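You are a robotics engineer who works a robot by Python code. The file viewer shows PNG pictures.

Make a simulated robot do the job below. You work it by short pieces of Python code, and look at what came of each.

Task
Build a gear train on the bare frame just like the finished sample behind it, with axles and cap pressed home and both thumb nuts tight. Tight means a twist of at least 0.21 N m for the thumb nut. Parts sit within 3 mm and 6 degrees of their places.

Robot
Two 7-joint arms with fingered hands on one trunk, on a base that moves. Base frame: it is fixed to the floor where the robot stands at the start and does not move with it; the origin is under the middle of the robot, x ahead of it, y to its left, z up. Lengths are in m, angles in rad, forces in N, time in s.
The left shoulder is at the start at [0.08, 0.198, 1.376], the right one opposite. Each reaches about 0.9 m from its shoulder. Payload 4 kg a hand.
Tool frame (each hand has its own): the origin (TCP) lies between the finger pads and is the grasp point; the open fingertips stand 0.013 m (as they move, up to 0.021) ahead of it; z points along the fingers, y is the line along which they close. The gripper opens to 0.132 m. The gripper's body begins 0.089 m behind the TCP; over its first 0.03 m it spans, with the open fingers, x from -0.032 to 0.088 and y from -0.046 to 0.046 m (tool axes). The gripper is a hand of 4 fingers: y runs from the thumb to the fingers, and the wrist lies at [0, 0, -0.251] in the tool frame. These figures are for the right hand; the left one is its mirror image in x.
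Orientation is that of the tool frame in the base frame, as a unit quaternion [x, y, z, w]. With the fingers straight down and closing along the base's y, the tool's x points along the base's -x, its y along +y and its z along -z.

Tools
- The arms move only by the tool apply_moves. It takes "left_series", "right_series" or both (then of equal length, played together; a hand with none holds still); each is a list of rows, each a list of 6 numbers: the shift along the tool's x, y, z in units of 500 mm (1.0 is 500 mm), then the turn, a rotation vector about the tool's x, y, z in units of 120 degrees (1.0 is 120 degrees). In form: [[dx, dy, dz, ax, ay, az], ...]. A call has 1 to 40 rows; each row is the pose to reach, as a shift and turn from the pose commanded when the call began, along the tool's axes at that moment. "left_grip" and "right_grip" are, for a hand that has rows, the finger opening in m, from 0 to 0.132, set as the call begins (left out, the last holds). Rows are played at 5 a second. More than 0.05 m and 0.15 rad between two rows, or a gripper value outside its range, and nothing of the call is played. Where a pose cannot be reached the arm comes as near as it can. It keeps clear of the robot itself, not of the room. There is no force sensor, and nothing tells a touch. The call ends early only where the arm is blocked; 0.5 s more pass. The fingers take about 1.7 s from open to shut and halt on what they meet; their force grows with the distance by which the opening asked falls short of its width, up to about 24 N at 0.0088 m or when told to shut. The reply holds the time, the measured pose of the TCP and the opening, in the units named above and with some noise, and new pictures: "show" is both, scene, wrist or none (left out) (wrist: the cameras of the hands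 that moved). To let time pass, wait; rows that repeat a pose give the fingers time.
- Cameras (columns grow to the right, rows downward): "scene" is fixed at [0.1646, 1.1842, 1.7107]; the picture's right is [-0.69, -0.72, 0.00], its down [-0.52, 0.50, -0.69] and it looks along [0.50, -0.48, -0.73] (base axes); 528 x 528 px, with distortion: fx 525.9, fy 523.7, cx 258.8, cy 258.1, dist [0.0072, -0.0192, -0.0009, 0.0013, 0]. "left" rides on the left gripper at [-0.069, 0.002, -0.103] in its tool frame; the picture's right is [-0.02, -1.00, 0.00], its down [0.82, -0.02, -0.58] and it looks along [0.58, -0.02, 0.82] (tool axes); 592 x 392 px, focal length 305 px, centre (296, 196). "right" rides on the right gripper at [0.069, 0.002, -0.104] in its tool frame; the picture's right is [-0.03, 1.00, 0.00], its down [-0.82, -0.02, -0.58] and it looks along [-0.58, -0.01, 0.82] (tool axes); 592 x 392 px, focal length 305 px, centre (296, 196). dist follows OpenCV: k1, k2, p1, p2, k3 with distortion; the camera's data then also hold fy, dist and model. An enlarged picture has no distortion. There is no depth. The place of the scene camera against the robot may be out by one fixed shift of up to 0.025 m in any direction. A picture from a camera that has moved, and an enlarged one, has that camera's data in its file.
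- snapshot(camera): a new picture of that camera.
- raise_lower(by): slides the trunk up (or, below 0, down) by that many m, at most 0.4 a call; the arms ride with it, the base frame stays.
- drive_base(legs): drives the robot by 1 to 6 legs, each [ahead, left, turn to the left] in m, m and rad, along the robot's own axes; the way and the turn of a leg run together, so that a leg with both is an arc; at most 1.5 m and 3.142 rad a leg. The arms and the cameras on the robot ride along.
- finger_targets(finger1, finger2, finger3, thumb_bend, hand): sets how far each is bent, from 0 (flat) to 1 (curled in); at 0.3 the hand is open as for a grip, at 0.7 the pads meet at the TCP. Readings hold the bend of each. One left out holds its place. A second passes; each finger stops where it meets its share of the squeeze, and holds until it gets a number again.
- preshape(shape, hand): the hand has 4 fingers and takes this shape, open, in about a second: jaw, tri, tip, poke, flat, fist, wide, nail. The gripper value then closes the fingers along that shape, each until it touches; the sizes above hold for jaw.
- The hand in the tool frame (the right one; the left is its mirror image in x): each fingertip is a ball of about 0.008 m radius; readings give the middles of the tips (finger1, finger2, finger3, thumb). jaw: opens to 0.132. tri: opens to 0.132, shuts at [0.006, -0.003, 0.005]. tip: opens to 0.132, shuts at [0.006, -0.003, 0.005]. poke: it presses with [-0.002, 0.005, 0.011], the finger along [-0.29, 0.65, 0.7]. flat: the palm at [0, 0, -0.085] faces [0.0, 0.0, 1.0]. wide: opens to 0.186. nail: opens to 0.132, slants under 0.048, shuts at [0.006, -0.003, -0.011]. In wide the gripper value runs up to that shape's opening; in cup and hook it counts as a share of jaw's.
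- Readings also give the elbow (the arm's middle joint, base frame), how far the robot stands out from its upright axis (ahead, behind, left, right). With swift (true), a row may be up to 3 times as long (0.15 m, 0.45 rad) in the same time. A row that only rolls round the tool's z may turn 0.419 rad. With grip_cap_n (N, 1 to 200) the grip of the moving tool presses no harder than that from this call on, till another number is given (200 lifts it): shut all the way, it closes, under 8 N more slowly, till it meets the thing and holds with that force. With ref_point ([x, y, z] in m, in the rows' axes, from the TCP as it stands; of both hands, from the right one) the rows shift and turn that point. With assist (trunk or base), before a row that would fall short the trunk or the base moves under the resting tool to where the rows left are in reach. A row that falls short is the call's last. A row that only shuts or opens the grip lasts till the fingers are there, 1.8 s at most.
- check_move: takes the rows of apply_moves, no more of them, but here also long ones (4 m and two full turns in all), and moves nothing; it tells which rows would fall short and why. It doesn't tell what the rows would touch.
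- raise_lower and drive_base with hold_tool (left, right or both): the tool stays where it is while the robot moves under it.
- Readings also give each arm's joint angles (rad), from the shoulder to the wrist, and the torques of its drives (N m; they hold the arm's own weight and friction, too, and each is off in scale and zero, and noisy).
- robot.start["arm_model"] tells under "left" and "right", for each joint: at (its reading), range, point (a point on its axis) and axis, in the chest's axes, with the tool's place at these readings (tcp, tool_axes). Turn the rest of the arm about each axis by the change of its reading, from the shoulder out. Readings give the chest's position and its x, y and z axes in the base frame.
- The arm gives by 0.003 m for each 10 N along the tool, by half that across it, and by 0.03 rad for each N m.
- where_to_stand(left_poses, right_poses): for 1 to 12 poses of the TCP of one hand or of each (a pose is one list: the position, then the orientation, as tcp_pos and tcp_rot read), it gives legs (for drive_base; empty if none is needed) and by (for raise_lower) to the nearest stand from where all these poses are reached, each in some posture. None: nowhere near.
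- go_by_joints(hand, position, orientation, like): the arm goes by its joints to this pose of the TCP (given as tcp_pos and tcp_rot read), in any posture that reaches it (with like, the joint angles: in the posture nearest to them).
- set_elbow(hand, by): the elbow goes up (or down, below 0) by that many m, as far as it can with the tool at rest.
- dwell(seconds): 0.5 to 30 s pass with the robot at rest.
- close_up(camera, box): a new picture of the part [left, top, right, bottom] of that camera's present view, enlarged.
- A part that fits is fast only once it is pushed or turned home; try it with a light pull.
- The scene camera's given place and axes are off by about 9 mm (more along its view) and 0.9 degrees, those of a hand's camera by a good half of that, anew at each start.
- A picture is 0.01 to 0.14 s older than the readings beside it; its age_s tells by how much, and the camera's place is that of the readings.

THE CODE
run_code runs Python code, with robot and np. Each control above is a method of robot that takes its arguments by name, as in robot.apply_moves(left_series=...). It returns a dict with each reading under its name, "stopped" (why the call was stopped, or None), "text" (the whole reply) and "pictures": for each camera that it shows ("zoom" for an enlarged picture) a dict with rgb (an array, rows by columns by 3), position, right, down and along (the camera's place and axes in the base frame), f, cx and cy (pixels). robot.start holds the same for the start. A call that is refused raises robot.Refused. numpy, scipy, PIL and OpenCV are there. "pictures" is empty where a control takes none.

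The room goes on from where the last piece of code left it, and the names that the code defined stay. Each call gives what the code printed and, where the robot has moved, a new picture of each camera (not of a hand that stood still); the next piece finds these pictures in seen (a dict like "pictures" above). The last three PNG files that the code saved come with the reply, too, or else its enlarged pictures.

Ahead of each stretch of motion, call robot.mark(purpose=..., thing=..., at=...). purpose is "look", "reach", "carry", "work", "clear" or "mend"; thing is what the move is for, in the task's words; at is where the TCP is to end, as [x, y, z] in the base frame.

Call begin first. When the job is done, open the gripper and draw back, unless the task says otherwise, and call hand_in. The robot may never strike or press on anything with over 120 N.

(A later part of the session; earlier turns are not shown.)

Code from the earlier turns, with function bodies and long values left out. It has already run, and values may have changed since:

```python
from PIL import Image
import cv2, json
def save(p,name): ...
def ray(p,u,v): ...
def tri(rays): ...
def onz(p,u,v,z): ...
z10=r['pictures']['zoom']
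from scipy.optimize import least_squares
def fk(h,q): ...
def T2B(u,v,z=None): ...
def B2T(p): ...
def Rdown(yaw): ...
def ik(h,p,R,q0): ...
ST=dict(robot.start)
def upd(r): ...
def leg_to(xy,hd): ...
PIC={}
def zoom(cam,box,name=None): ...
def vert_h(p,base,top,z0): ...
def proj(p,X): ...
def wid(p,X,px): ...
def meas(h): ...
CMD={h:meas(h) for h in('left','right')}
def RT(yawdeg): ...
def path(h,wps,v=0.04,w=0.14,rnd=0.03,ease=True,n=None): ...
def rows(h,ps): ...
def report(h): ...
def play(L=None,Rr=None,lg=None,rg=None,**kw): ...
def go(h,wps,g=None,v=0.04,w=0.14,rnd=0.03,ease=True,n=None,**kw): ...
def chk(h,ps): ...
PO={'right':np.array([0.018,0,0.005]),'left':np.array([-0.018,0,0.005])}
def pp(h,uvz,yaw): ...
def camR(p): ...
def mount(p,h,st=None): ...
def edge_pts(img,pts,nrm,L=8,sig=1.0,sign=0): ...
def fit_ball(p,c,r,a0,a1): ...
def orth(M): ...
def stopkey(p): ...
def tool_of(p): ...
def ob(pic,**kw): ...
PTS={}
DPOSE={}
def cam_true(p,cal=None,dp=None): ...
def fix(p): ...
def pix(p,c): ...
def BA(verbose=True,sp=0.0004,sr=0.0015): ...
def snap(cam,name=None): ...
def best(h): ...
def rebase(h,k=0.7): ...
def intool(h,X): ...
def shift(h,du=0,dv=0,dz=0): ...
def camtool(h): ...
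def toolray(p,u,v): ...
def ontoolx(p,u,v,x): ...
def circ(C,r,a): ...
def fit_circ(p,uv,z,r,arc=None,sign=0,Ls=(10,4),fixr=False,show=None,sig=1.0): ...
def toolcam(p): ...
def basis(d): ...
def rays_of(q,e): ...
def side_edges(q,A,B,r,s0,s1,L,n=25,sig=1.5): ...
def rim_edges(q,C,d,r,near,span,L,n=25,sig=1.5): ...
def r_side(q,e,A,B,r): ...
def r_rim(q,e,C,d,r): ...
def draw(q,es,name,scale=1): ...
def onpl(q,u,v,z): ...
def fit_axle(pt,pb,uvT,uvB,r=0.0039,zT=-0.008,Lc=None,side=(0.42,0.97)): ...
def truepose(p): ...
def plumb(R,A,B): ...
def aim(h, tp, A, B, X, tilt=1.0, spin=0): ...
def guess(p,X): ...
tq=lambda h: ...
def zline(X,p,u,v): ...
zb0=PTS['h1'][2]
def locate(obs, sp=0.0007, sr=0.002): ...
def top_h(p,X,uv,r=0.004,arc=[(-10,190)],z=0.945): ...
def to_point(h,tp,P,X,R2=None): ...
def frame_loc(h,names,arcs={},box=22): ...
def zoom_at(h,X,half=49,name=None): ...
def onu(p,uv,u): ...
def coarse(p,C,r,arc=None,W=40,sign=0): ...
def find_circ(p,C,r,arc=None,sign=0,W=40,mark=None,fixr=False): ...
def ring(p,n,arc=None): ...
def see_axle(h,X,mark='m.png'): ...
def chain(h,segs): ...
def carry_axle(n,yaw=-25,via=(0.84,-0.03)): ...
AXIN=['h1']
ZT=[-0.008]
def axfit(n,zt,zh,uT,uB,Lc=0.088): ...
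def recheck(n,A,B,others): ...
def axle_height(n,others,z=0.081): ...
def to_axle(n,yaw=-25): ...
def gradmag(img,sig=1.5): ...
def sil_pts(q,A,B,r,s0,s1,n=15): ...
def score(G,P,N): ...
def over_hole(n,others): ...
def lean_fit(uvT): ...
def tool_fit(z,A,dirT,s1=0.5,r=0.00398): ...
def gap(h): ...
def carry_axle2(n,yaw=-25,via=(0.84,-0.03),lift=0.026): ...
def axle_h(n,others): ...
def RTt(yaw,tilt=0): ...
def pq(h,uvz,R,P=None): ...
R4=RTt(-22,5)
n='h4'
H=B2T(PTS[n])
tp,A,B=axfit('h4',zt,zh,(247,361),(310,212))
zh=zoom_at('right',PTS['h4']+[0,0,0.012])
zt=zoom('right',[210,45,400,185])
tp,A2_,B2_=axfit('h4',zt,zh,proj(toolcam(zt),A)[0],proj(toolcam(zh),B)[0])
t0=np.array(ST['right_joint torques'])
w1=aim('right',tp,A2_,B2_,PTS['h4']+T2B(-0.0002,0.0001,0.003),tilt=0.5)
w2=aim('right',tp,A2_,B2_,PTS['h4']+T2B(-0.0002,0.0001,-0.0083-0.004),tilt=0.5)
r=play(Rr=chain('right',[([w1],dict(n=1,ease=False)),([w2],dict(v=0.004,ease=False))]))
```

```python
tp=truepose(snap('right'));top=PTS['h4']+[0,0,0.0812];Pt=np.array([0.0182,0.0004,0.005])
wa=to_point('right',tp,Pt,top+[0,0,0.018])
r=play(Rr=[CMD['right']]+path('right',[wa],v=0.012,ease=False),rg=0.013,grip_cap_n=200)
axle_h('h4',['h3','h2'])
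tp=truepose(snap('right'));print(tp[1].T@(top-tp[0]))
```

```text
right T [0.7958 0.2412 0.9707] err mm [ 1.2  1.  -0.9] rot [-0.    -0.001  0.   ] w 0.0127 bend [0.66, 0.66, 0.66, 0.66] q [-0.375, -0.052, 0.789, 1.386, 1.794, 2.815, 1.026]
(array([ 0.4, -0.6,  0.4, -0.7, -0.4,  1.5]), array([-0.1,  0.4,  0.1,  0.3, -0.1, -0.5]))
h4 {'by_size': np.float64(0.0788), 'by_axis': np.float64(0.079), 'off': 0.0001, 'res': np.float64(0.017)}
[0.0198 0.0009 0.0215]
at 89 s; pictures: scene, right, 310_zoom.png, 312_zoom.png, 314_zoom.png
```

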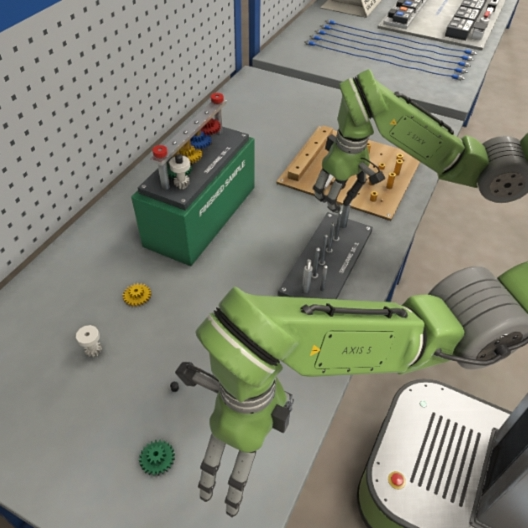

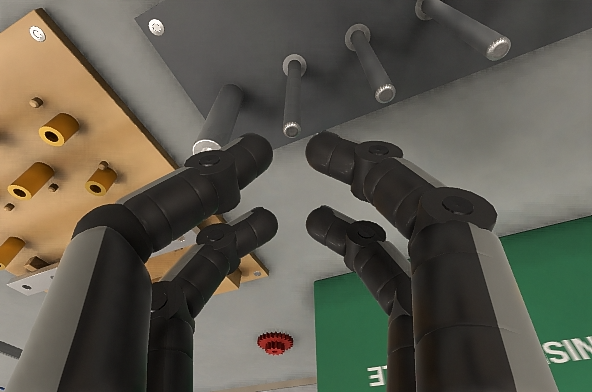

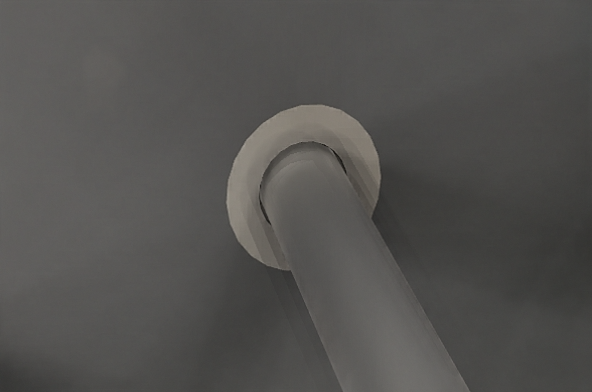

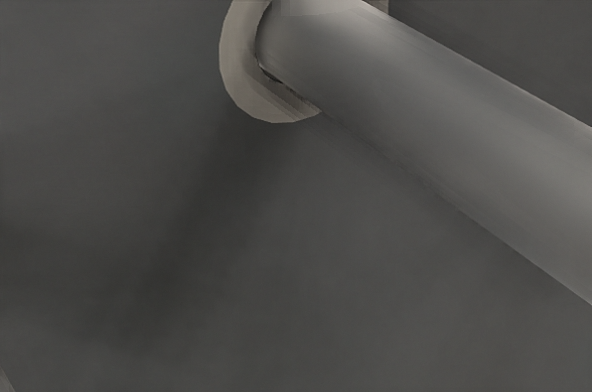

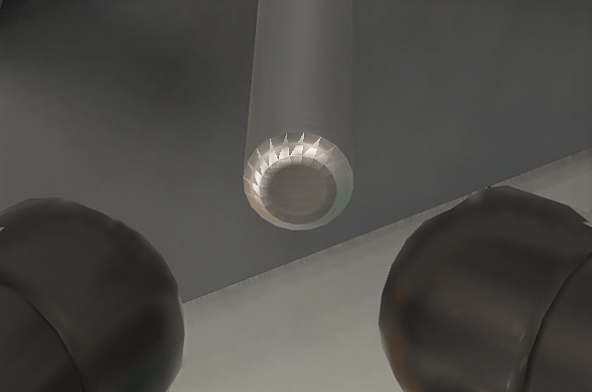

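```python
u1=zoom('right',[0,90,150,215],'u1')
w0=to_point('right',tp,Pt,top+[0,0,0.012]);w1=to_point('right',tp,Pt,top+[0,0,0.005-0.012])
t0=np.array(ST['right_joint torques'])
ps=[CMD['right']]+chain('right',[([w0],dict(n=1)),([w1],dict(v=0.005,ease=False))])
r=play(Rr=ps,rg=0.0);print(np.array(ST['right_joint torques'])-t0,r['right_fingertips'])
u2=zoom('scene',[345,135,415,205],'u2')
```

```text
right T [0.7949 0.2423 0.9594] err mm [ 0.   1.9 11.4] rot [ 0.006  0.    -0.002] w 0.0 bend [0.71, 0.71, 0.71, 0.71] q [-0.368, -0.005, 0.682, 1.426, 1.857, 2.758, 1.08]
[  1.15 -12.26 -12.7   -6.7   -0.04  -0.14   0.  ] [[0.0176, 0.0051, 0.0051], [-0.0181, 0.0055, 0.0046], [-0.0174, -0.0044, 0.0047], [0.0188, -0.0042, 0.0048]]
at 91 s; pictures: scene, right, 317_zoom.png, 319_zoom.png
```

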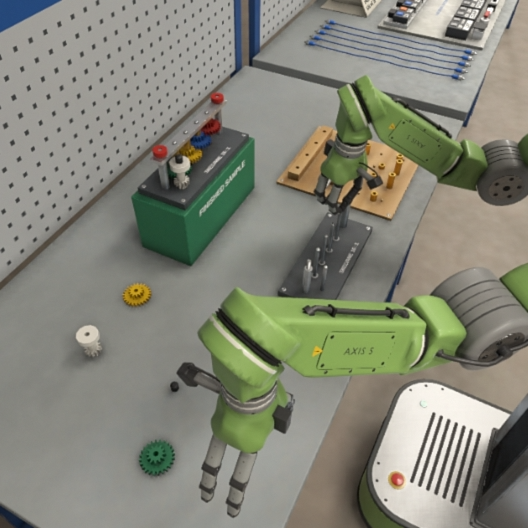

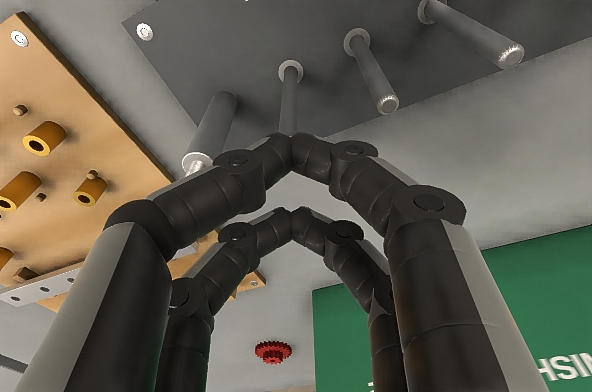

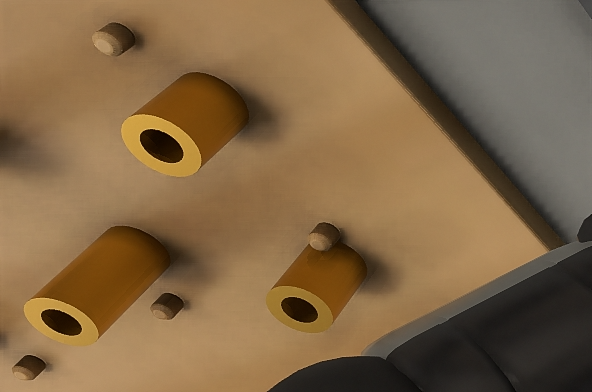

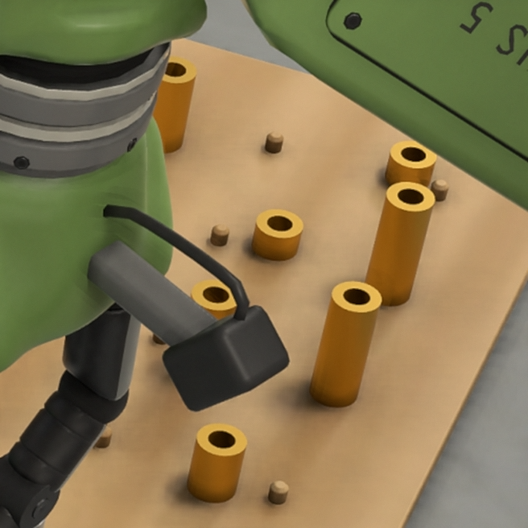

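```python
AXIN.append('h4');ZB=0.8592
q=fix(z10 if 'cam' in z10 else PIC['z10'])
SP={}
for n,uv,h in[('Sa',(394,168),.0097),('Sb',(277,229),.0097),('Ma',(226,417),.0197),('Mb',(112,362),.0197),('La',(221,291),.0297),('Lb',(184,94),.0297),('XLa',(344,292),.0397),('XLb',(391,204),.0397)]:
    o=fit_circ(PIC['z10'],uv,ZB+h,0.008,Ls=(4,2));i=fit_circ(PIC['z10'],uv,ZB+h,0.0044,Ls=(3,2));SP[n]=o[2];print(n,B2T(o[2]),round(o[1],5),round(i[1],5),round(o[3],3),B2T(PTS[n]) if n in PTS else '')
PEG=[onz(q,*uv,ZB+0.006) for uv in[(272,153),(225,234),(175,320),(122,409),(276,459),(417,195)]]
print([B2T(p)[:2] for p in PEG]);d=(PEG[4]-PEG[5])/3;PEG+=[PEG[5]+d,PEG[5]+2*d]
for n,uv,h in[('Ma',(161,146),.0197),('Mb',(299,310),.0197),('La',(61,321),.0297)]:
    o=fit_circ(u1,uv,ZB+h,0.008,Ls=(6,3));i=fit_circ(u1,uv,ZB+h,0.0044,Ls=(4,2));print(n,B2T(o[2]),round(o[1],5),round(i[1],5),round(o[3],3))
print('bridge corners',[B2T(onz(fix(PIC['z2']),*uv,0.8797)) for uv in[(155,314),(186,321),(300,147),(271,139)]])
print('blocks',[B2T(onz(fix(PIC['z2']),*uv,0.8717)) for uv in[(219,299),(214,308),(296,181),(291,190),(243,166),(163,283)]])
```

```text
Sa [ 0.7455 -0.1175  0.8689] 0.00793 0.00419 0.008 [ 0.7457 -0.1174  0.8689]
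Sb [ 0.7742 -0.0575  0.8689] 0.00795 0.00421 0.012 [ 0.7744 -0.0572  0.8689]
Ma [0.7514 0.0725 0.8789] 0.00796 0.00423 0.011 [0.7516 0.073  0.8793]
Mb [0.7996 0.0625 0.8789] 0.00795 0.00423 0.009 [0.7988 0.0656 0.8815]
La [0.7751 0.0158 0.8889] 0.00796 0.00422 0.004 
Lb [ 0.8302 -0.0971  0.8889] 0.00796 0.00422 0.006 [ 0.8305 -0.0968  0.889 ]
XLa [0.7315 0.0078 0.8989] 0.00798 0.00423 0.005 
XLb [ 0.7323 -0.0521  0.8989] 0.008 0.0042 0.014 [ 0.7325 -0.0515  0.8994]
[array([ 0.7934, -0.1091]), array([ 0.7925, -0.0494]), array([0.7916, 0.0107]), array([0.7911, 0.0699]), array([0.7311, 0.0698]), array([ 0.7331, -0.1098])]
Ma [0.7517 0.0716 0.8789] 0.00802 0.00432 0.008
Mb [0.8    0.0615 0.8789] 0.008 0.00434 0.003
La [0.7755 0.0145 0.8889] 0.00802 0.00433 0.01
bridge corners [array([0.8855, 0.1108, 0.8797]), array([0.8621, 0.1073, 0.8797]), array([ 0.8654, -0.1438,  0.8797]), array([ 0.8907, -0.1433,  0.8797])]
blocks [array([0.853 , 0.0623, 0.8717]), array([0.8524, 0.074 , 0.8717]), array([ 0.8545, -0.1085,  0.8717]), array([ 0.8538, -0.0948,  0.8717]), array([ 0.9005, -0.1075,  0.8717]), array([0.8981, 0.0647, 0.8717])]
at 91 s; pictures: none, as the robot has not moved
```

```python
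def finger_line(ty):
    T=[0.005,0.023,0.074];f=lambda v:np.interp(ty,T,v)
    return np.array([[ty,0.005],[f([.023,.036,.069]),f([-.011,-.013,-.018])],[f([.037,.048,.059]),f([-.041,-.043,-.048])],[0.036,-0.095]]),np.array([.008,.012,.013,.013])
def hand_balls(h,near,far,dz=0):
    out=[];s=1 if h=='right' else -1
    for x,ty in((0.018*s,near),(-0.018*s,far)):
        P,r=finger_line(ty)
        for i in range(3):
            for t in np.linspace(0,1,6):
                y,z=P[i]*(1-t)+P[i+1]*t;rr=r[i]*(1-t)+r[i+1]*t
                out+=[(x,y,z,rr,x*s>0 and i==0),(x,-y,z,rr,x*s>0 and i==0)]
    for x in np.linspace(-0.02,0.076,9):
        for y in np.linspace(-0.034,0.034,7):
            if x<0.03 or abs(y)<0.015: out.append((x*s,y,-0.099,0.012,False))
    return np.array(out,float)
def cyl_d(X,c):
    d=np.linalg.norm(X[:,:2]-c[0][:2],axis=1)-c[1];e=X[:,2]-c[2]
    return np.where(e>0,np.hypot(np.maximum(d,0),e),np.maximum(d,e))
def clear(h,pose,near,far,obst,up=0.08):
    Bl=hand_balls(h,near,far);X=pose[0]+Bl[:,:3]@pose[1].T;best_=(1,'')
    for n,c in obst.items():
        d=(cyl_d(X,c)-Bl[:,3]).min()
        if d<best_[0]:best_=(d,n)
    return round(best_[0]*1000,1),best_[1]
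OBB={n:(SP[n],0.008,SP[n][2]) for n in SP}
for i,p in enumerate(PEG):OBB['peg%d'%i]=(p,0.003,p[2])
for i,v in enumerate(np.linspace(-0.135,0.097,24)):OBB['bridge%d'%i]=(T2B(0.8775-0.011*(v+0.02),v,0),0.014,0.88)
for v in(-0.102,0.068):OBB['blk%.2f'%v]=(T2B(0.858,v,0),0.008,0.872)
for i,v in enumerate(np.linspace(-0.115,0.077,14)):OBB['rack%d'%i]=(T2B(0.957,v,0),0.017,0.88)
OBF={n:(PTS[n],0.004,zb0+0.0812) for n in('h1','h2','h3','h4')}
for n in'LR':OBF['stud'+n]=(PTS['stud'+n],0.004,zb0+0.092);OBF['post'+n]=(PTS['stud'+n],0.008,zb0+0.070)
OBF['pin']=(PTS['pinT'],0.004,zb0+0.072)
def yawscan(h,X,zc,near,far,obst,skip=(),yaws=range(-120,181,15)):
    ob_={k:v for k,v in obst.items() if k not in skip}
    return [(y,)+clear(h,pq(h,np.r_[B2T(X)[:2],zc],RT(y)),near,far,ob_) for y in yaws]
for n in SP:
    zc=max(SP[n][2]-0.008,ZB+0.0075);print(n,[(y,float(d)) for y,d,_ in yawscan('right',SP[n],zc,0.021,0.074,{**OBB,**OBF},[n])])
for n,zc in zip(('h1','h2','h3','h4'),(0.0075,0.012,0.022,0.032)):
    print(n,[(y,float(d),k) for y,d,k in yawscan('right',PTS[n],zb0+zc,0.021,0.074,OBF,[n],[-105,-90,-75,-60,60,75,90,105])])
```

```text
Sa [(-120, -4.3), (-105, -2.6), (-90, 0.7), (-75, 4.4), (-60, -1.6), (-45, -9.1), (-30, 8.6), (-15, -1.6), (0, -1.4), (15, 3.5), (30, -4.9), (45, -9.3), (60, -4.3), (75, -10.6), (90, 0.7), (105, 4.4), (120, -6.5), (135, 0.8), (150, -2.9), (165, -10.6), (180, 2.6)]
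Sb [(-120, -4.1), (-105, -14.2), (-90, -14.5), (-75, -6.5), (-60, -6.5), (-45, -3.2), (-30, 1.9), (-15, 6.8), (0, 8.5), (15, -3.7), (30, -12.1), (45, 1.3), (60, -19.0), (75, -14.2), (90, -14.5), (105, -6.5), (120, -6.5), (135, -3.2), (150, -13.2), (165, -2.0), (180, -13.3)]
Ma [(-120, 0.1), (-105, -0.3), (-90, -2.3), (-75, -2.3), (-60, -0.3), (-45, -11.1), (-30, 0.8), (-15, 1.4), (0, -1.3), (15, 4.2), (30, 5.9), (45, 8.4), (60, 3.2), (75, -0.3), (90, -2.3), (105, -2.3), (120, -0.3), (135, 3.8), (150, 8.4), (165, 6.9), (180, -3.9)]
Mb [(-120, 1.2), (-105, -6.4), (-90, -17.1), (-75, -17.1), (-60, -16.6), (-45, -17.1), (-30, -9.5), (-15, -0.2), (0, 6.2), (15, 0.9), (30, -12.9), (45, -17.1), (60, -17.0), (75, -17.1), (90, -17.1), (105, 1.4), (120, 8.9), (135, 1.6), (150, -7.5), (165, -4.3), (180, 5.9)]
La [(-120, 7.9), (-105, -0.2), (-90, -8.0), (-75, -9.8), (-60, -15.8), (-45, 0.8), (-30, 4.0), (-15, 7.7), (0, 13.0), (15, 14.3), (30, 11.4), (45, 2.8), (60, -1.5), (75, -0.3), (90, -8.0), (105, -9.8), (120, -3.5), (135, 5.2), (150, 9.5), (165, -5.2), (180, -11.0)]
Lb [(-120, 1.4), (-105, -0.9), (-90, 0.9), (-75, 2.1), (-60, 4.1), (-45, 7.3), (-30, -1.2), (-15, -7.1), (0, -7.1), (15, 2.5), (30, -0.7), (45, 4.2), (60, 1.4), (75, 0.9), (90, 0.9), (105, -6.9), (120, -7.1), (135, -0.9), (150, 12.2), (165, 18.5), (180, 17.7)]
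XLa [(-120, 13.9), (-105, 8.3), (-90, 4.6), (-75, 4.0), (-60, 6.6), (-45, 11.6), (-30, 3.1), (-15, 6.4), (0, 8.0), (15, 6.8), (30, 16.0), (45, 20.2), (60, 13.9), (75, 8.3), (90, 4.6), (105, 4.0), (120, 6.6), (135, 5.8), (150, 10.8), (165, 10.6), (180, 8.0)]
XLb [(-120, 19.4), (-105, 17.7), (-90, 9.7), (-75, 18.1), (-60, 22.1), (-45, 22.5), (-30, 16.8), (-15, -3.0), (0, -5.7), (15, 7.4), (30, 2.8), (45, 11.0), (60, 19.4), (75, 17.9), (90, 17.9), (105, 7.9), (120, -6.0), (135, 2.9), (150, 3.1), (165, 6.4), (180, 8.0)]
h1 [(-105, 4.1, 'pin'), (-90, 7.5, 'studL'), (-75, 7.5, 'studL'), (-60, 9.3, 'studL'), (60, -6.1, 'pin'), (75, 4.1, 'pin'), (90, 6.2, 'pin'), (105, 7.8, 'studL')]
h2 [(-105, 19.5, 'h3'), (-90, 22.8, 'h3'), (-75, 20.5, 'h3'), (-60, 11.3, 'h3'), (60, -7.3, 'pin'), (75, 8.0, 'pin'), (90, 22.8, 'h1'), (105, 20.5, 'h1')]
h3 [(-105, 24.0, 'h4'), (-90, 32.8, 'h4'), (-75, 25.0, 'h4'), (-60, 15.7, 'h4'), (60, 14.8, 'h2'), (75, 24.0, 'h2'), (90, 30.4, 'studR'), (105, 25.0, 'h2')]
h4 [(-105, 23.2, 'studR'), (-90, 32.2, 'studR'), (-75, 24.3, 'studR'), (-60, 13.3, 'studR'), (60, 19.2, 'h3'), (75, 28.5, 'h3'), (90, 32.0, 'studR'), (105, 29.3, 'h3')]
at 91 s; pictures: none, as the robot has not moved
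```

```python
def fing(h,**kw):
    r=upd(robot.finger_targets(hand=h,**kw));print(h,'tips',r[h+'_fingertips'],r[h+'_bend'],r['time']);return r
def pinch_pos(h): return B2T(CMD[h][0]+CMD[h][1]@PO[h])
def see_spacer(h,X,mark='m.png',arc=None):
    z=zoom_at(h,X,half=55);o=find_circ(z,X,0.008,arc=arc,mark=mark);tp=truepose(z)
    print('spacer r',round(o[1],5),'res',round(o[3],3),'in tool',tp[1].T@(o[2]-tp[0]),'vs map',((B2T(o[2])-B2T(X))*1000).round(1))
    return tp,o[2]
S=B2T(SP['XLb']);yw=-60
robot.mark(purpose='reach',thing='39 mm spacer',at=pq('right',(S[0],S[1],S[2]-0.01),RT(yw))[0].tolist())
ps=path('right',[shift('right',0,0,0.045),pq('right',(0.75,0.10,0.99),RT(-40)),pq('right',(S[0],S[1],0.96),RT(yw)),pq('right',(S[0],S[1],S[2]+0.022),RT(yw))],rnd=0.03);chk('right',ps)
r=play(Rr=ps,rg=0.028,grip_cap_n=8)
r=fing('right',finger2=0.3,finger3=0.3)
tp,C=see_spacer('right',SP['XLb'])
```

```text
every row is in reach
right fingertips at the last pose, as now bent (base frame): [[0.712, 0.195, 0.921], [0.739, 0.172, 0.921], [0.733, 0.164, 0.921], [0.705, 0.189, 0.922]]
right T [ 0.7409 -0.0688  0.9261] err mm [-0.4 -1.1  0.2] rot [ 0.     0.    -0.001] w 0.0284 bend [0.62, 0.62, 0.62, 0.61] q [0.452, -0.187, 0.841, 1.342, 2.032, 2.658, 1.051]
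right tips [[0.0181, 0.0222, 0.0047], [-0.0181, 0.0408, 0.0066], [-0.0185, -0.0404, 0.0085], [0.0187, -0.0207, 0.0048]] [0.62, 0.5, 0.5, 0.61] 95.0
spacer r 0.00802 res 0.019 in tool [0.0189 0.0007 0.0282] vs map [0.4 0.6 0. ]
at 95 s; pictures: scene, right, m.png
```

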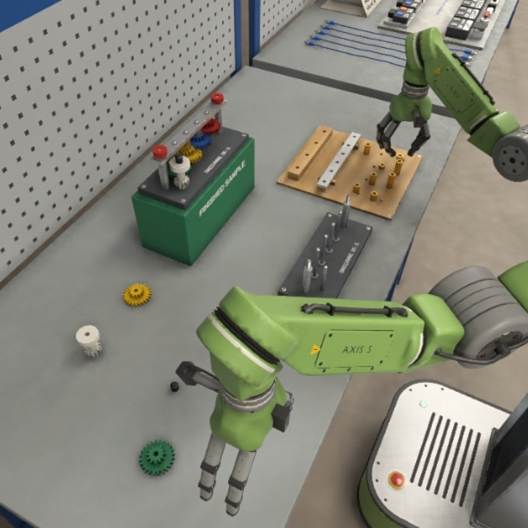

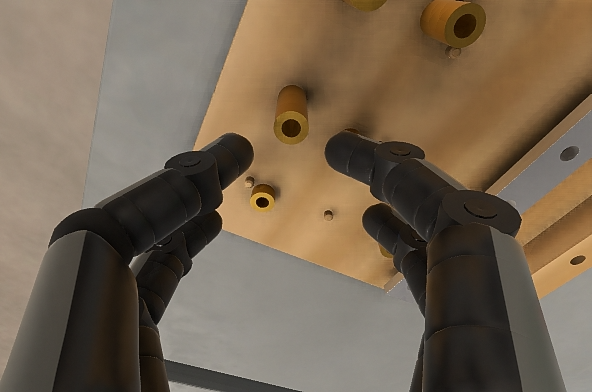

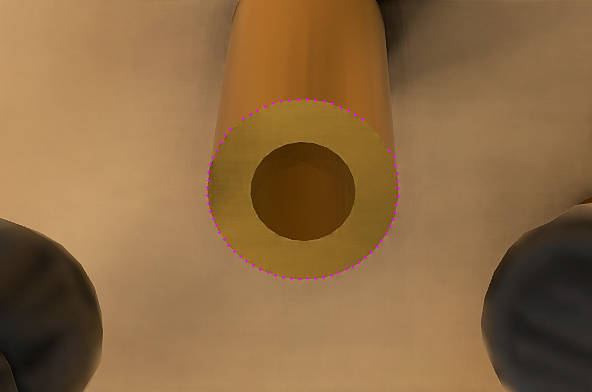

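```python
GS=np.array([0.0183,0.0005,-0.005])
r=go('right',[to_point('right',tp,GS,C)],v=0.014);print(r['right_fingertips'],r['right_bend'])
tp,C=see_spacer('right',C)
```

```text
right T [ 0.7414 -0.0681  0.892 ] err mm [ 0.3 -1.  -0.7] rot [0.001 0.002 0.001] w 0.028 bend [0.62, 0.4, 0.39, 0.61] q [0.452, -0.138, 0.682, 1.391, 2.15, 2.512, 1.171]
[[0.0181, 0.0222, 0.0047], [-0.0184, 0.0588, 0.0069], [-0.0181, -0.0582, 0.0072], [0.0187, -0.0207, 0.0048]] [0.62, 0.4, 0.39, 0.61]
spacer r 0.00805 res 0.016 in tool [ 0.0183  0.0007 -0.0052] vs map [ 0.2 -0.3  0. ]
at 97 s; pictures: scene, right, m.png
```

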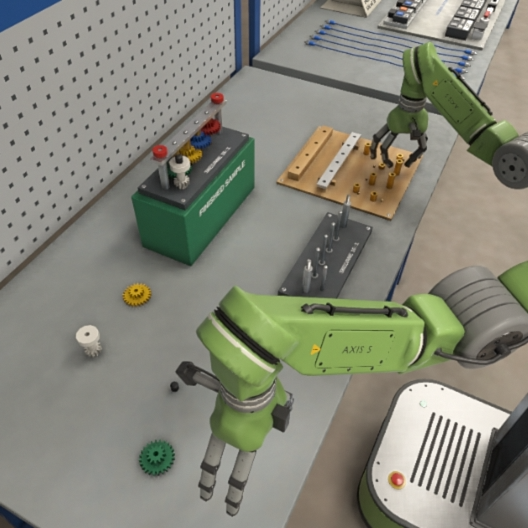

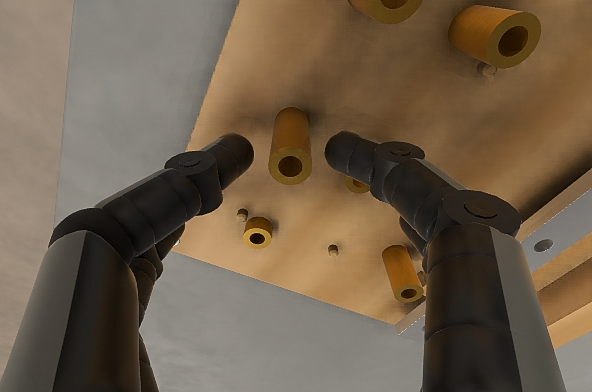

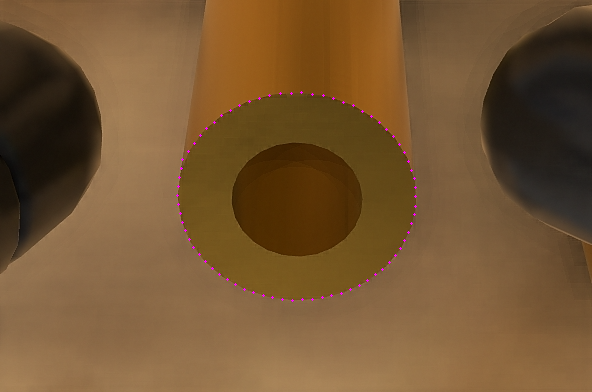

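```python
r=fing('right',finger1=0.7,thumb_bend=0.7);print(gap('right'))
z=zoom('right',[220,90,370,200])
```

```text
right tips [[0.0184, 0.0194, 0.0065], [-0.0176, 0.0646, 0.0082], [-0.0185, -0.0653, 0.0067], [0.0181, -0.009, 0.0056]] [0.63, 0.36, 0.36, 0.7] 97.8
0.0284
at 98 s; pictures: scene, right, 332_zoom.png
```

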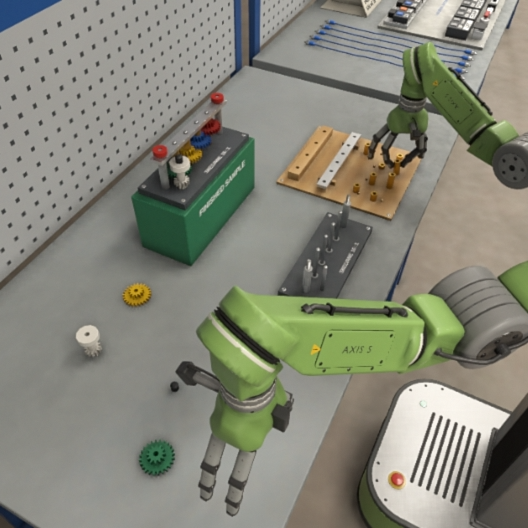

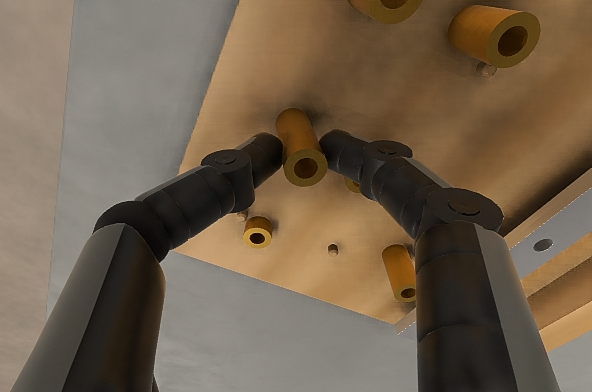

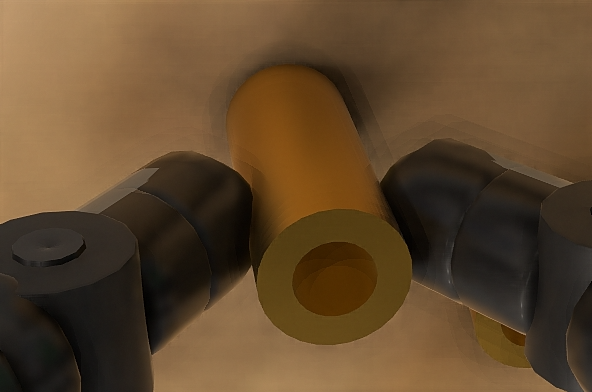

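```python
robot.mark(purpose='mend',thing='39 mm spacer',at=CMD['right'][0].tolist())
r=fing('right',finger1=0.625,thumb_bend=0.625,finger2=0.36,finger3=0.36);print(gap('right'))
tp,C=see_spacer('right',C)
```

```text
right tips [[0.0176, 0.0211, 0.005], [-0.0177, 0.0646, 0.0047], [-0.0176, -0.065, 0.0047], [0.0178, -0.0217, 0.0045]] [0.62, 0.36, 0.36, 0.62] 99.1
0.0428
spacer r 0.00805 res 0.018 in tool [ 0.0178  0.0012 -0.0051] vs map [ 0.7 -0.1  0. ]
at 99 s; pictures: scene, right, m.png
```

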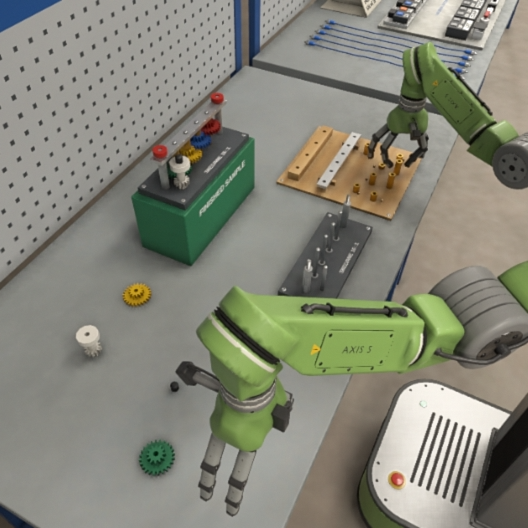

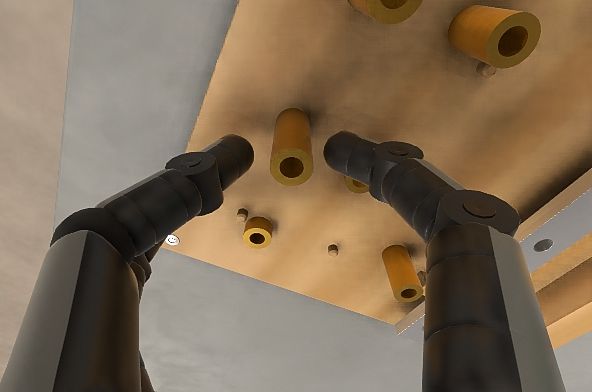

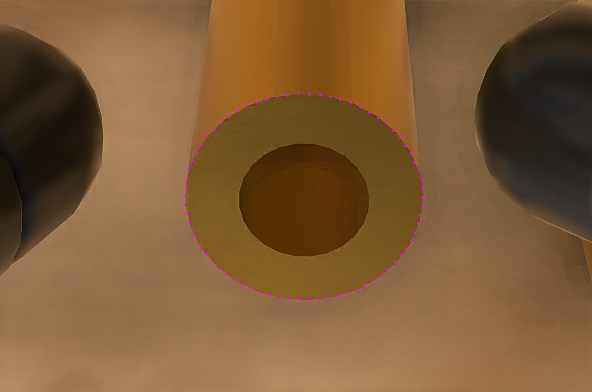

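```python
r=fing('right',finger1=0.68,thumb_bend=0.69);print(gap('right'))
z=zoom('right',[220,90,370,200])
```

```text
right tips [[0.0173, 0.0168, 0.0071], [-0.0177, 0.0646, 0.0047], [-0.0182, -0.0636, 0.0046], [0.0189, -0.0097, 0.006]] [0.64, 0.36, 0.36, 0.69] 100.4
0.0265
at 100 s; pictures: scene, right, 339_zoom.png
```

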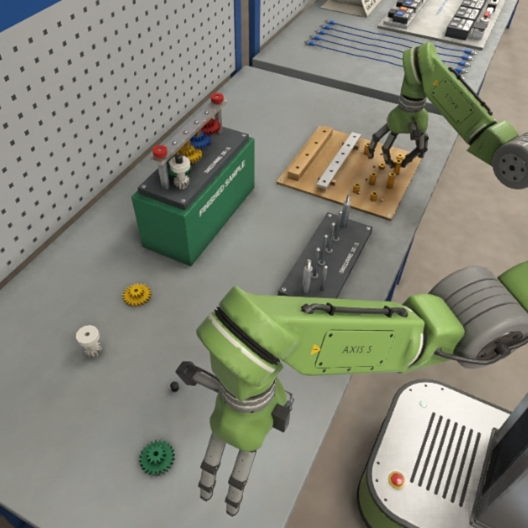

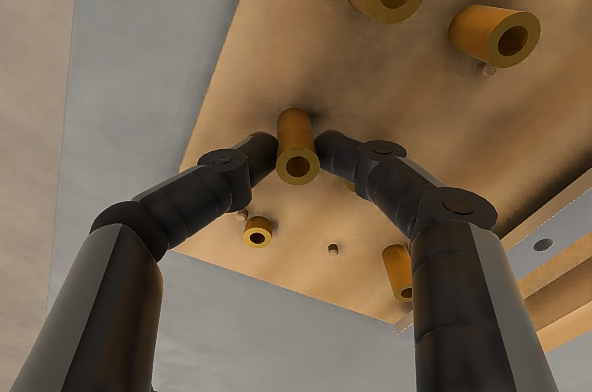

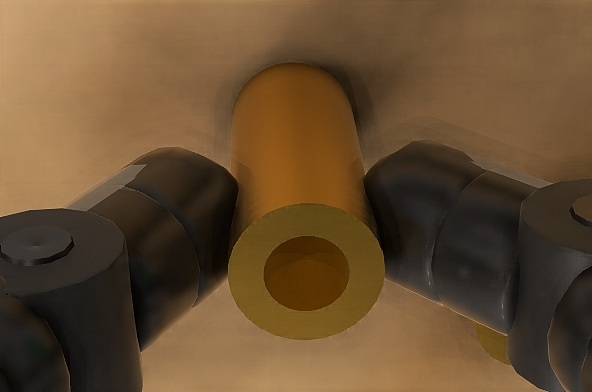

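```python
def ring_edges(q,C,d,r,L,span=180,near=True,n=48,sig=1.2): return rim_edges(q,C,d,r,near,span,L,n=n,sig=sig)
def ring_pn(q,C,d,r,span=180,near=True,n=48):
    w=q['position']-C;w-=d*(w@d);w/=np.linalg.norm(w);w*=1 if near else -1;m=np.cross(d,w);a=np.radians(np.linspace(-span,span,n))
    f=lambda a:proj(q,C+r*(np.outer(np.cos(a),w)+np.outer(np.sin(a),m)));pts=f(a);t=f(a+.01)-pts;t/=np.linalg.norm(t,axis=1)[:,None];return pts,np.c_[t[:,1],-t[:,0]]
def fit_spacer(h,Lh,A0,mark='m.png',r=0.00798,rb=0.00425,s0=None):
    q0=toolcam(snap(h));c=proj(q0,A0+[0,0,Lh*0.4])[0];z=zoom(h,[c[0]-80,c[1]-53,c[0]+80,c[1]+53]);q=toolcam(z);G=gradmag(z['rgb']);d=np.array([0,0,1.])
    P1,N1=ring_pn(q,A0,d,r);P2,N2=ring_pn(q,A0,d,rb);P=np.vstack([P1,P2]);N=np.vstack([N1,N2])
    _,du,dv=max((score(G,P+[a,b],N),a,b) for a in range(-60,61,2) for b in range(-50,51,2))
    A=onpl(q,*(proj(q,A0)[0]+[du,dv]),A0[2])
    for L in(6,3):
        eo=ring_edges(q,A,d,r,L);ei=ring_edges(q,A,d,rb,L)
        A=least_squares(lambda x:np.r_[r_rim(q,eo,x,d,r),r_rim(q,ei,x,d,rb)]/1e-4,A,loss='cauchy',x_scale=1e-3).x
    s0=s0 or min(0.018/Lh,0.7)
    _,dx,dy=max((score(G,*sil_pts(q,A,A+[a,b,Lh],r,s0,0.98,n=6 if Lh<0.025 else 12)),a,b) for a in np.arange(-.2,.2,.008)*Lh for b in np.arange(-.2,.2,.006)*Lh)
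    B=A+[dx,dy,Lh]
    for L in(4,3):
        d=(B-A)/np.linalg.norm(B-A);eo=ring_edges(q,A,d,r,L);ei=ring_edges(q,A,d,rb,L);eb=ring_edges(q,B,d,r,L,60,n=30);es=side_edges(q,A,B,r,s0,0.98,L,n=4 if Lh<0.025 else 12)
        def f(x):
            A=x[:3];d=np.r_[x[3:5],1];d/=np.linalg.norm(d);B=A+d*Lh
            return np.r_[r_rim(q,eo,A,d,r),r_rim(q,ei,A,d,rb),r_rim(q,eb,B,d,r),r_side(q,es,A,B,r)]/0.7e-4
        s=least_squares(f,np.r_[A,d[:2]/d[2]],loss='cauchy',x_scale=[1e-3]*3+[0.03]*2);A=s.x[:3];d=np.r_[s.x[3:5],1];d/=np.linalg.norm(d);B=A+d*Lh
    draw(q,[eo,ei,eb,es],mark);print('A',A,'B',B,'tilt deg',np.degrees(s.x[3:5]).round(1),'res',np.median(np.abs(s.fun)).round(2))
    return A,B
A,B=fit_spacer('right',0.0397,np.array([0.018,0.003,-0.005]))
rebase('right',0.7);H=B2T(PTS['h4']);ZTOP=zb0+0.0812;Rp=RT(-90)
def part_pose(uvz,R,P): return (T2B(*uvz)-R@P,R)
robot.mark(purpose='carry',thing='39 mm spacer onto fourth axle',at=part_pose((H[0],H[1],zb0),Rp,B)[0].tolist())
ps=path('right',[shift('right',0,0,0.06),part_pose((0.745,0.08,0.968),RT(-75),B),part_pose((H[0],H[1]-0.02,0.972),Rp,B),part_pose((H[0],H[1],ZTOP+0.012),Rp,B)],v=0.035,rnd=0.025);chk('right',ps)
```

```text
A [ 0.0188  0.0035 -0.0063] B [0.0187 0.0018 0.0333] tilt deg [-0.1 -2.4] res 0.77
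every row is in reach
right fingertips at the last pose, as now bent (base frame): [[0.669, 0.494, 0.986], [0.725, 0.476, 0.989], [0.604, 0.434, 0.989], [0.643, 0.486, 0.987]]
at 100 s; pictures: scene, m.png
```

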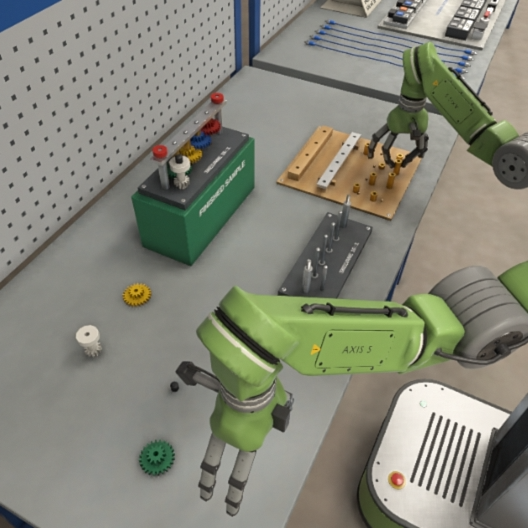

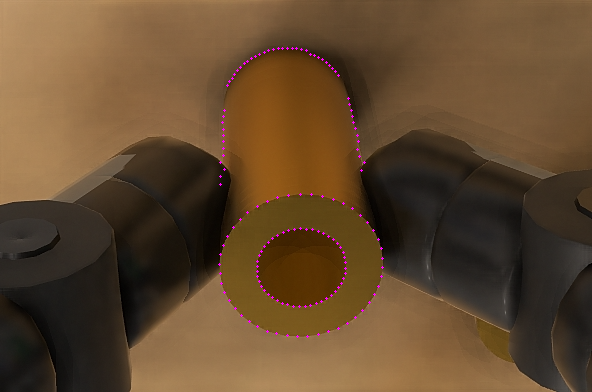

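```python
r=play(Rr=ps);print(gap('right'),r['right_fingertips'])
A,B=fit_spacer('right',0.0397,A,r=0.00803,rb=0.00433)
```

```text
right T [0.7757 0.2292 0.9937] err mm [-1.2  1.1 -0.2] rot [-0.006 -0.001 -0.004] w 0.0117 bend [0.63, 0.36, 0.36, 0.69] q [-0.314, -0.229, 1.206, 1.086, 1.831, 2.873, 2.147]
0.0269 [[0.0181, 0.0185, 0.0071], [-0.0177, 0.0646, 0.0047], [-0.0182, -0.0636, 0.0046], [0.0187, -0.0084, 0.0042]]
A [ 0.0183  0.0074 -0.0061] B [0.0192 0.0005 0.033 ] tilt deg [  1.2 -10.1] res 0.45
at 104 s; pictures: scene, right, m.png
```

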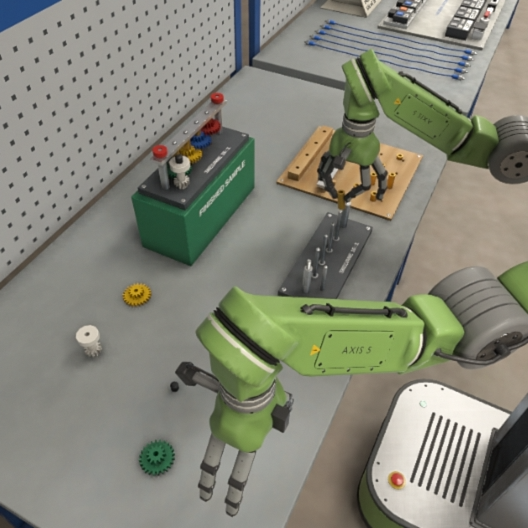

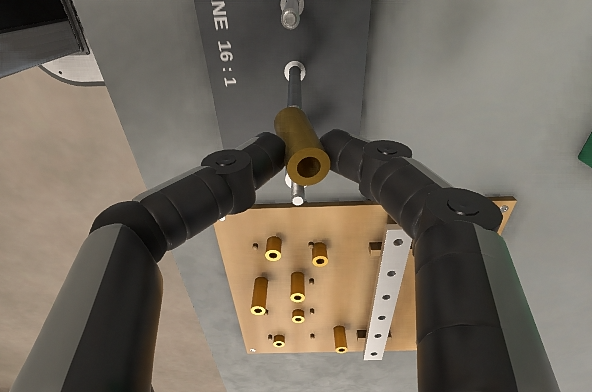

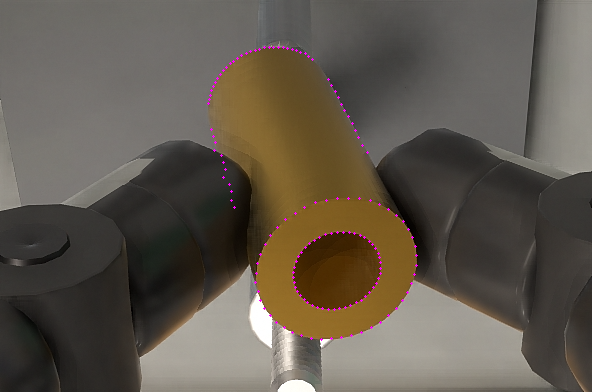

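```python
FEAT={}
for n in('h1','h2','h3','h4'):
    FEAT['ring'+n[1]]=(PTS[n],0.0075,-1);FEAT['top'+n[1]]=(PTS[n]+[0,0,0.0797],0.004,0)
FEAT['pin']=(PTS['pinT']-[0,0,0.0015],0.004,0)
for n in'LR':FEAT['stud'+n]=(PTS['stud'+n]-[0,0,0.0015],0.004,0)
def loc(h,names,arcs={},W=30,verbose=True):
    obs=[];ims=[]
    for n in names:
        C,r,sg=FEAT[n];z=zoom_at(h,C);im=np.ascontiguousarray(z['rgb']).copy()
        uv=coarse(z,C,r,arcs.get(n),W,sg);o=fit_circ(z,uv,C[2],r,arcs.get(n),sign=sg,Ls=(5,3),show=im);obs.append((z,C,o[0]))
        if verbose:print(n,'r',round(o[1]*1000,2),'res',round(o[3],3))
        x,y=int(np.clip(o[0][0],120,472)),int(np.clip(o[0][1],120,272));ims.append(im[y-120:y+120,x-120:x+120])
    Image.fromarray(np.hstack(ims)).save('loc.png');print(locate(obs));return truepose(z)
def off(tp,A,B,X): print('B-X',((B2T(tp[0]+tp[1]@B)-B2T(X))*1000).round(1),'A-X',((B2T(tp[0]+tp[1]@A)-B2T(X))*1000).round(1))
tp=loc('right',['ring4','top3','studR'],{'ring4':[(140,40)]})
T4=PTS['h4']+[0,0,0.0812];off(tp,A,B,T4)
```

```text
ring4 r 7.51 res 0.025
top3 r 4.0 res 0.017
studR r 3.99 res 0.027
(array([ 1.2, -1.3, -1.1, -1. , -1.6,  0. ]), array([ 0.3,  0.4, -0.1,  0.2, -0. , -0.5]))
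B-X [-1.5  0.1 12.2] A-X [ 5.4 -0.5 51.3]
at 104 s; pictures: loc.png
```

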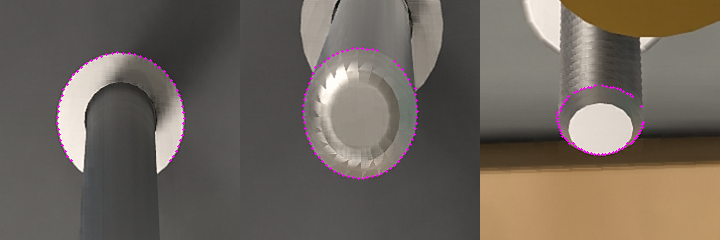

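```python
r=go('right',[aim('right',tp,A,B,T4+[0,0,0.004])],v=0.008,w=0.06);print(gap('right'),r['right_fingertips'])
def refit_spacer(h,Lh,A0,B0,mark='m.png',r=0.00803,rb=0.00433):
    q0=toolcam(snap(h));c=proj(q0,(A0*.6+B0*.4))[0];z=zoom(h,[c[0]-80,c[1]-53,c[0]+80,c[1]+53]);q=toolcam(z);G=gradmag(z['rgb']);d=(B0-A0)/np.linalg.norm(B0-A0)
    P1,N1=ring_pn(q,A0,d,r);P2,N2=ring_pn(q,A0,d,rb);P=np.vstack([P1,P2]);N=np.vstack([N1,N2])
    _,du,dv=max((score(G,P+[a,b],N),a,b) for a in range(-50,51,2) for b in range(-40,41,2))
    A=onpl(q,*(proj(q,A0)[0]+[du,dv]),A0[2])
    for L in(6,3):
        eo=ring_edges(q,A,d,r,L);ei=ring_edges(q,A,d,rb,L)
        A=least_squares(lambda x:np.r_[r_rim(q,eo,x,d,r),r_rim(q,ei,x,d,rb)]/1e-4,A,loss='cauchy',x_scale=1e-3).x
    s0=min(0.022/Lh,0.8);nrm=lambda v:v/np.linalg.norm(v)
    _,dx,dy=max((score(G,*sil_pts(q,A,A+Lh*nrm(d+[a,b,0]),r,s0,0.98,n=4 if Lh<0.025 else 10)),a,b) for a in np.arange(-.16,.16,.008) for b in np.arange(-.2,.2,.006))
    B=A+Lh*nrm(d+[dx,dy,0])
    for L in(4,3):
        d=nrm(B-A);eo=ring_edges(q,A,d,r,L);ei=ring_edges(q,A,d,rb,L);eb=ring_edges(q,B,d,r,L,55,n=30);es=side_edges(q,A,B,r,s0,0.98,L,n=10) if Lh>0.025 else np.zeros((0,2))
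        def f(x):
            A=x[:3];d=nrm(np.r_[x[3:5],1]);B=A+d*Lh
            return np.r_[r_rim(q,eo,A,d,r),r_rim(q,ei,A,d,rb),r_rim(q,eb,B,d,r),r_side(q,es,A,B,r) if len(es) else []]/0.7e-4
        s=least_squares(f,np.r_[A,d[:2]/d[2]],loss='cauchy',x_scale=[1e-3]*3+[0.03]*2);A=s.x[:3];B=A+nrm(np.r_[s.x[3:5],1])*Lh
    draw(q,[eo,ei,eb,es],mark);print('A',A,'B',B,'tilt deg',np.degrees(s.x[3:5]).round(1),'res',np.median(np.abs(s.fun)).round(2))
    return A,B
A,B=refit_spacer('right',0.0397,A,B)
tp=loc('right',['ring4','top3','studR'],{'ring4':[(140,40)]});off(tp,A,B,T4)
```

```text
right T [0.7722 0.2295 0.985 ] err mm [-0.4  0.9 -0.4] rot [-0.002  0.007 -0.003] w 0.0117 bend [0.63, 0.36, 0.36, 0.69] q [-0.363, -0.264, 0.958, 1.471, 1.925, 2.684, 2.328]
0.0269 [[0.0181, 0.0185, 0.0071], [-0.0177, 0.0646, 0.0047], [-0.0182, -0.0636, 0.0046], [0.0187, -0.0084, 0.0042]]
A [ 0.0184  0.0074 -0.0062] B [0.0192 0.0005 0.0329] tilt deg [  1.3 -10.2] res 0.41
ring4 r 7.46 res 0.025
top3 r 3.96 res 0.09
studR r 3.95 res 0.04
(array([  0.2,  -1.3,   1.8, -10.7, -11.4,   8.6]), array([ 1.2,  1.5, -1.2, -0.6,  0.7,  0.1]))
B-X [-0.8  1.9  5.3] A-X [-0.8  2.2 45. ]
at 105 s; pictures: scene, right, m.png, loc.png
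```

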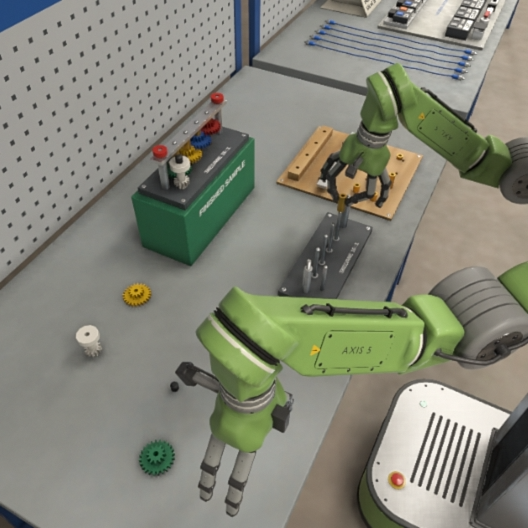

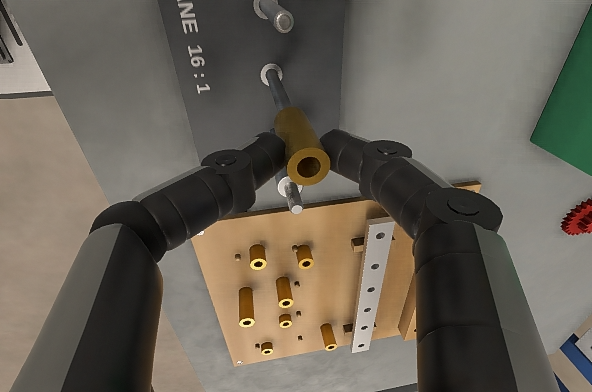

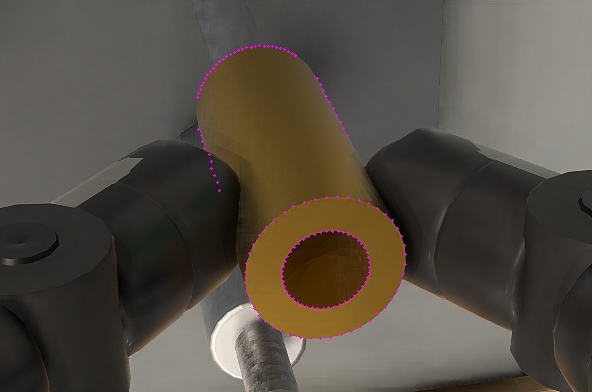

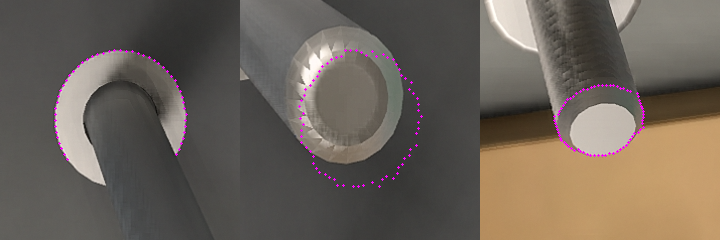

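```python
LOCS=[]
def loc(h,names,arcs={},W=55,verbose=True):
    obs=[];ims=[];DPOSE.pop(stopkey(snap(h)),None)
    for n in names:
        C,r,sg=FEAT[n];z=zoom_at(h,C);im=np.ascontiguousarray(z['rgb']).copy()
        uv=coarse(z,C,r,arcs.get(n),W,sg);o=fit_circ(z,uv,C[2],r,arcs.get(n),sign=sg,Ls=(5,3),show=im)
        ok=o[3]<0.05 and abs(o[1]/r-1)<0.03
        if ok: obs.append((z,C,o[0]));LOCS.append(({k:v for k,v in z.items() if k!='rgb'},n,o[0]))
        if verbose or not ok:print(n,'r',round(o[1]*1000,2),'res',round(o[3],3),'' if ok else 'DROPPED')
        x,y=int(np.clip(o[0][0],120,472)),int(np.clip(o[0][1],120,272));ims.append(im[y-120:y+120,x-120:x+120])
    Image.fromarray(np.hstack(ims)).save('loc.png');print(locate(obs,sp=0.001));return truepose(z)
tp=loc('right',['ring4','top3','studR'],{'ring4':[(140,40)]});off(tp,A,B,T4)
def scene_view(X,half=22,name='sv.png',pts=(),tp=None):
    z=zoom_at('scene',X,half=max(half,44));im=np.ascontiguousarray(z['rgb']).copy();q=fix(z)
    for C,r in pts:
        for k in proj(q,circ(C,r,np.linspace(0,6.28,24))):cv2.circle(im,(int(k[0]),int(k[1])),1,(255,0,255),-1)
    s=int(264*half/max(half,44));Image.fromarray(im[264-s:264+s,264-s:264+s]).resize((660,660),Image.BICUBIC).save(name);return z
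z=scene_view(T4+[0,0,0.01],pts=[(T4,0.0025),(tp[0]+tp[1]@B,0.008)])
```

```text
ring4 r 7.46 res 0.025 
top3 r 3.96 res 0.015 
studR r 3.95 res 0.035 
(array([ 1.6, -2.9,  0.3, -0.7, -1.3, -0. ]), array([ 0.3,  0.3, -0.1, -0. , -0.1, -0. ]))
B-X [-0.1  0.3  4. ] A-X [ 0.2  0.  43.6]
at 105 s; pictures: loc.png, sv.png
```

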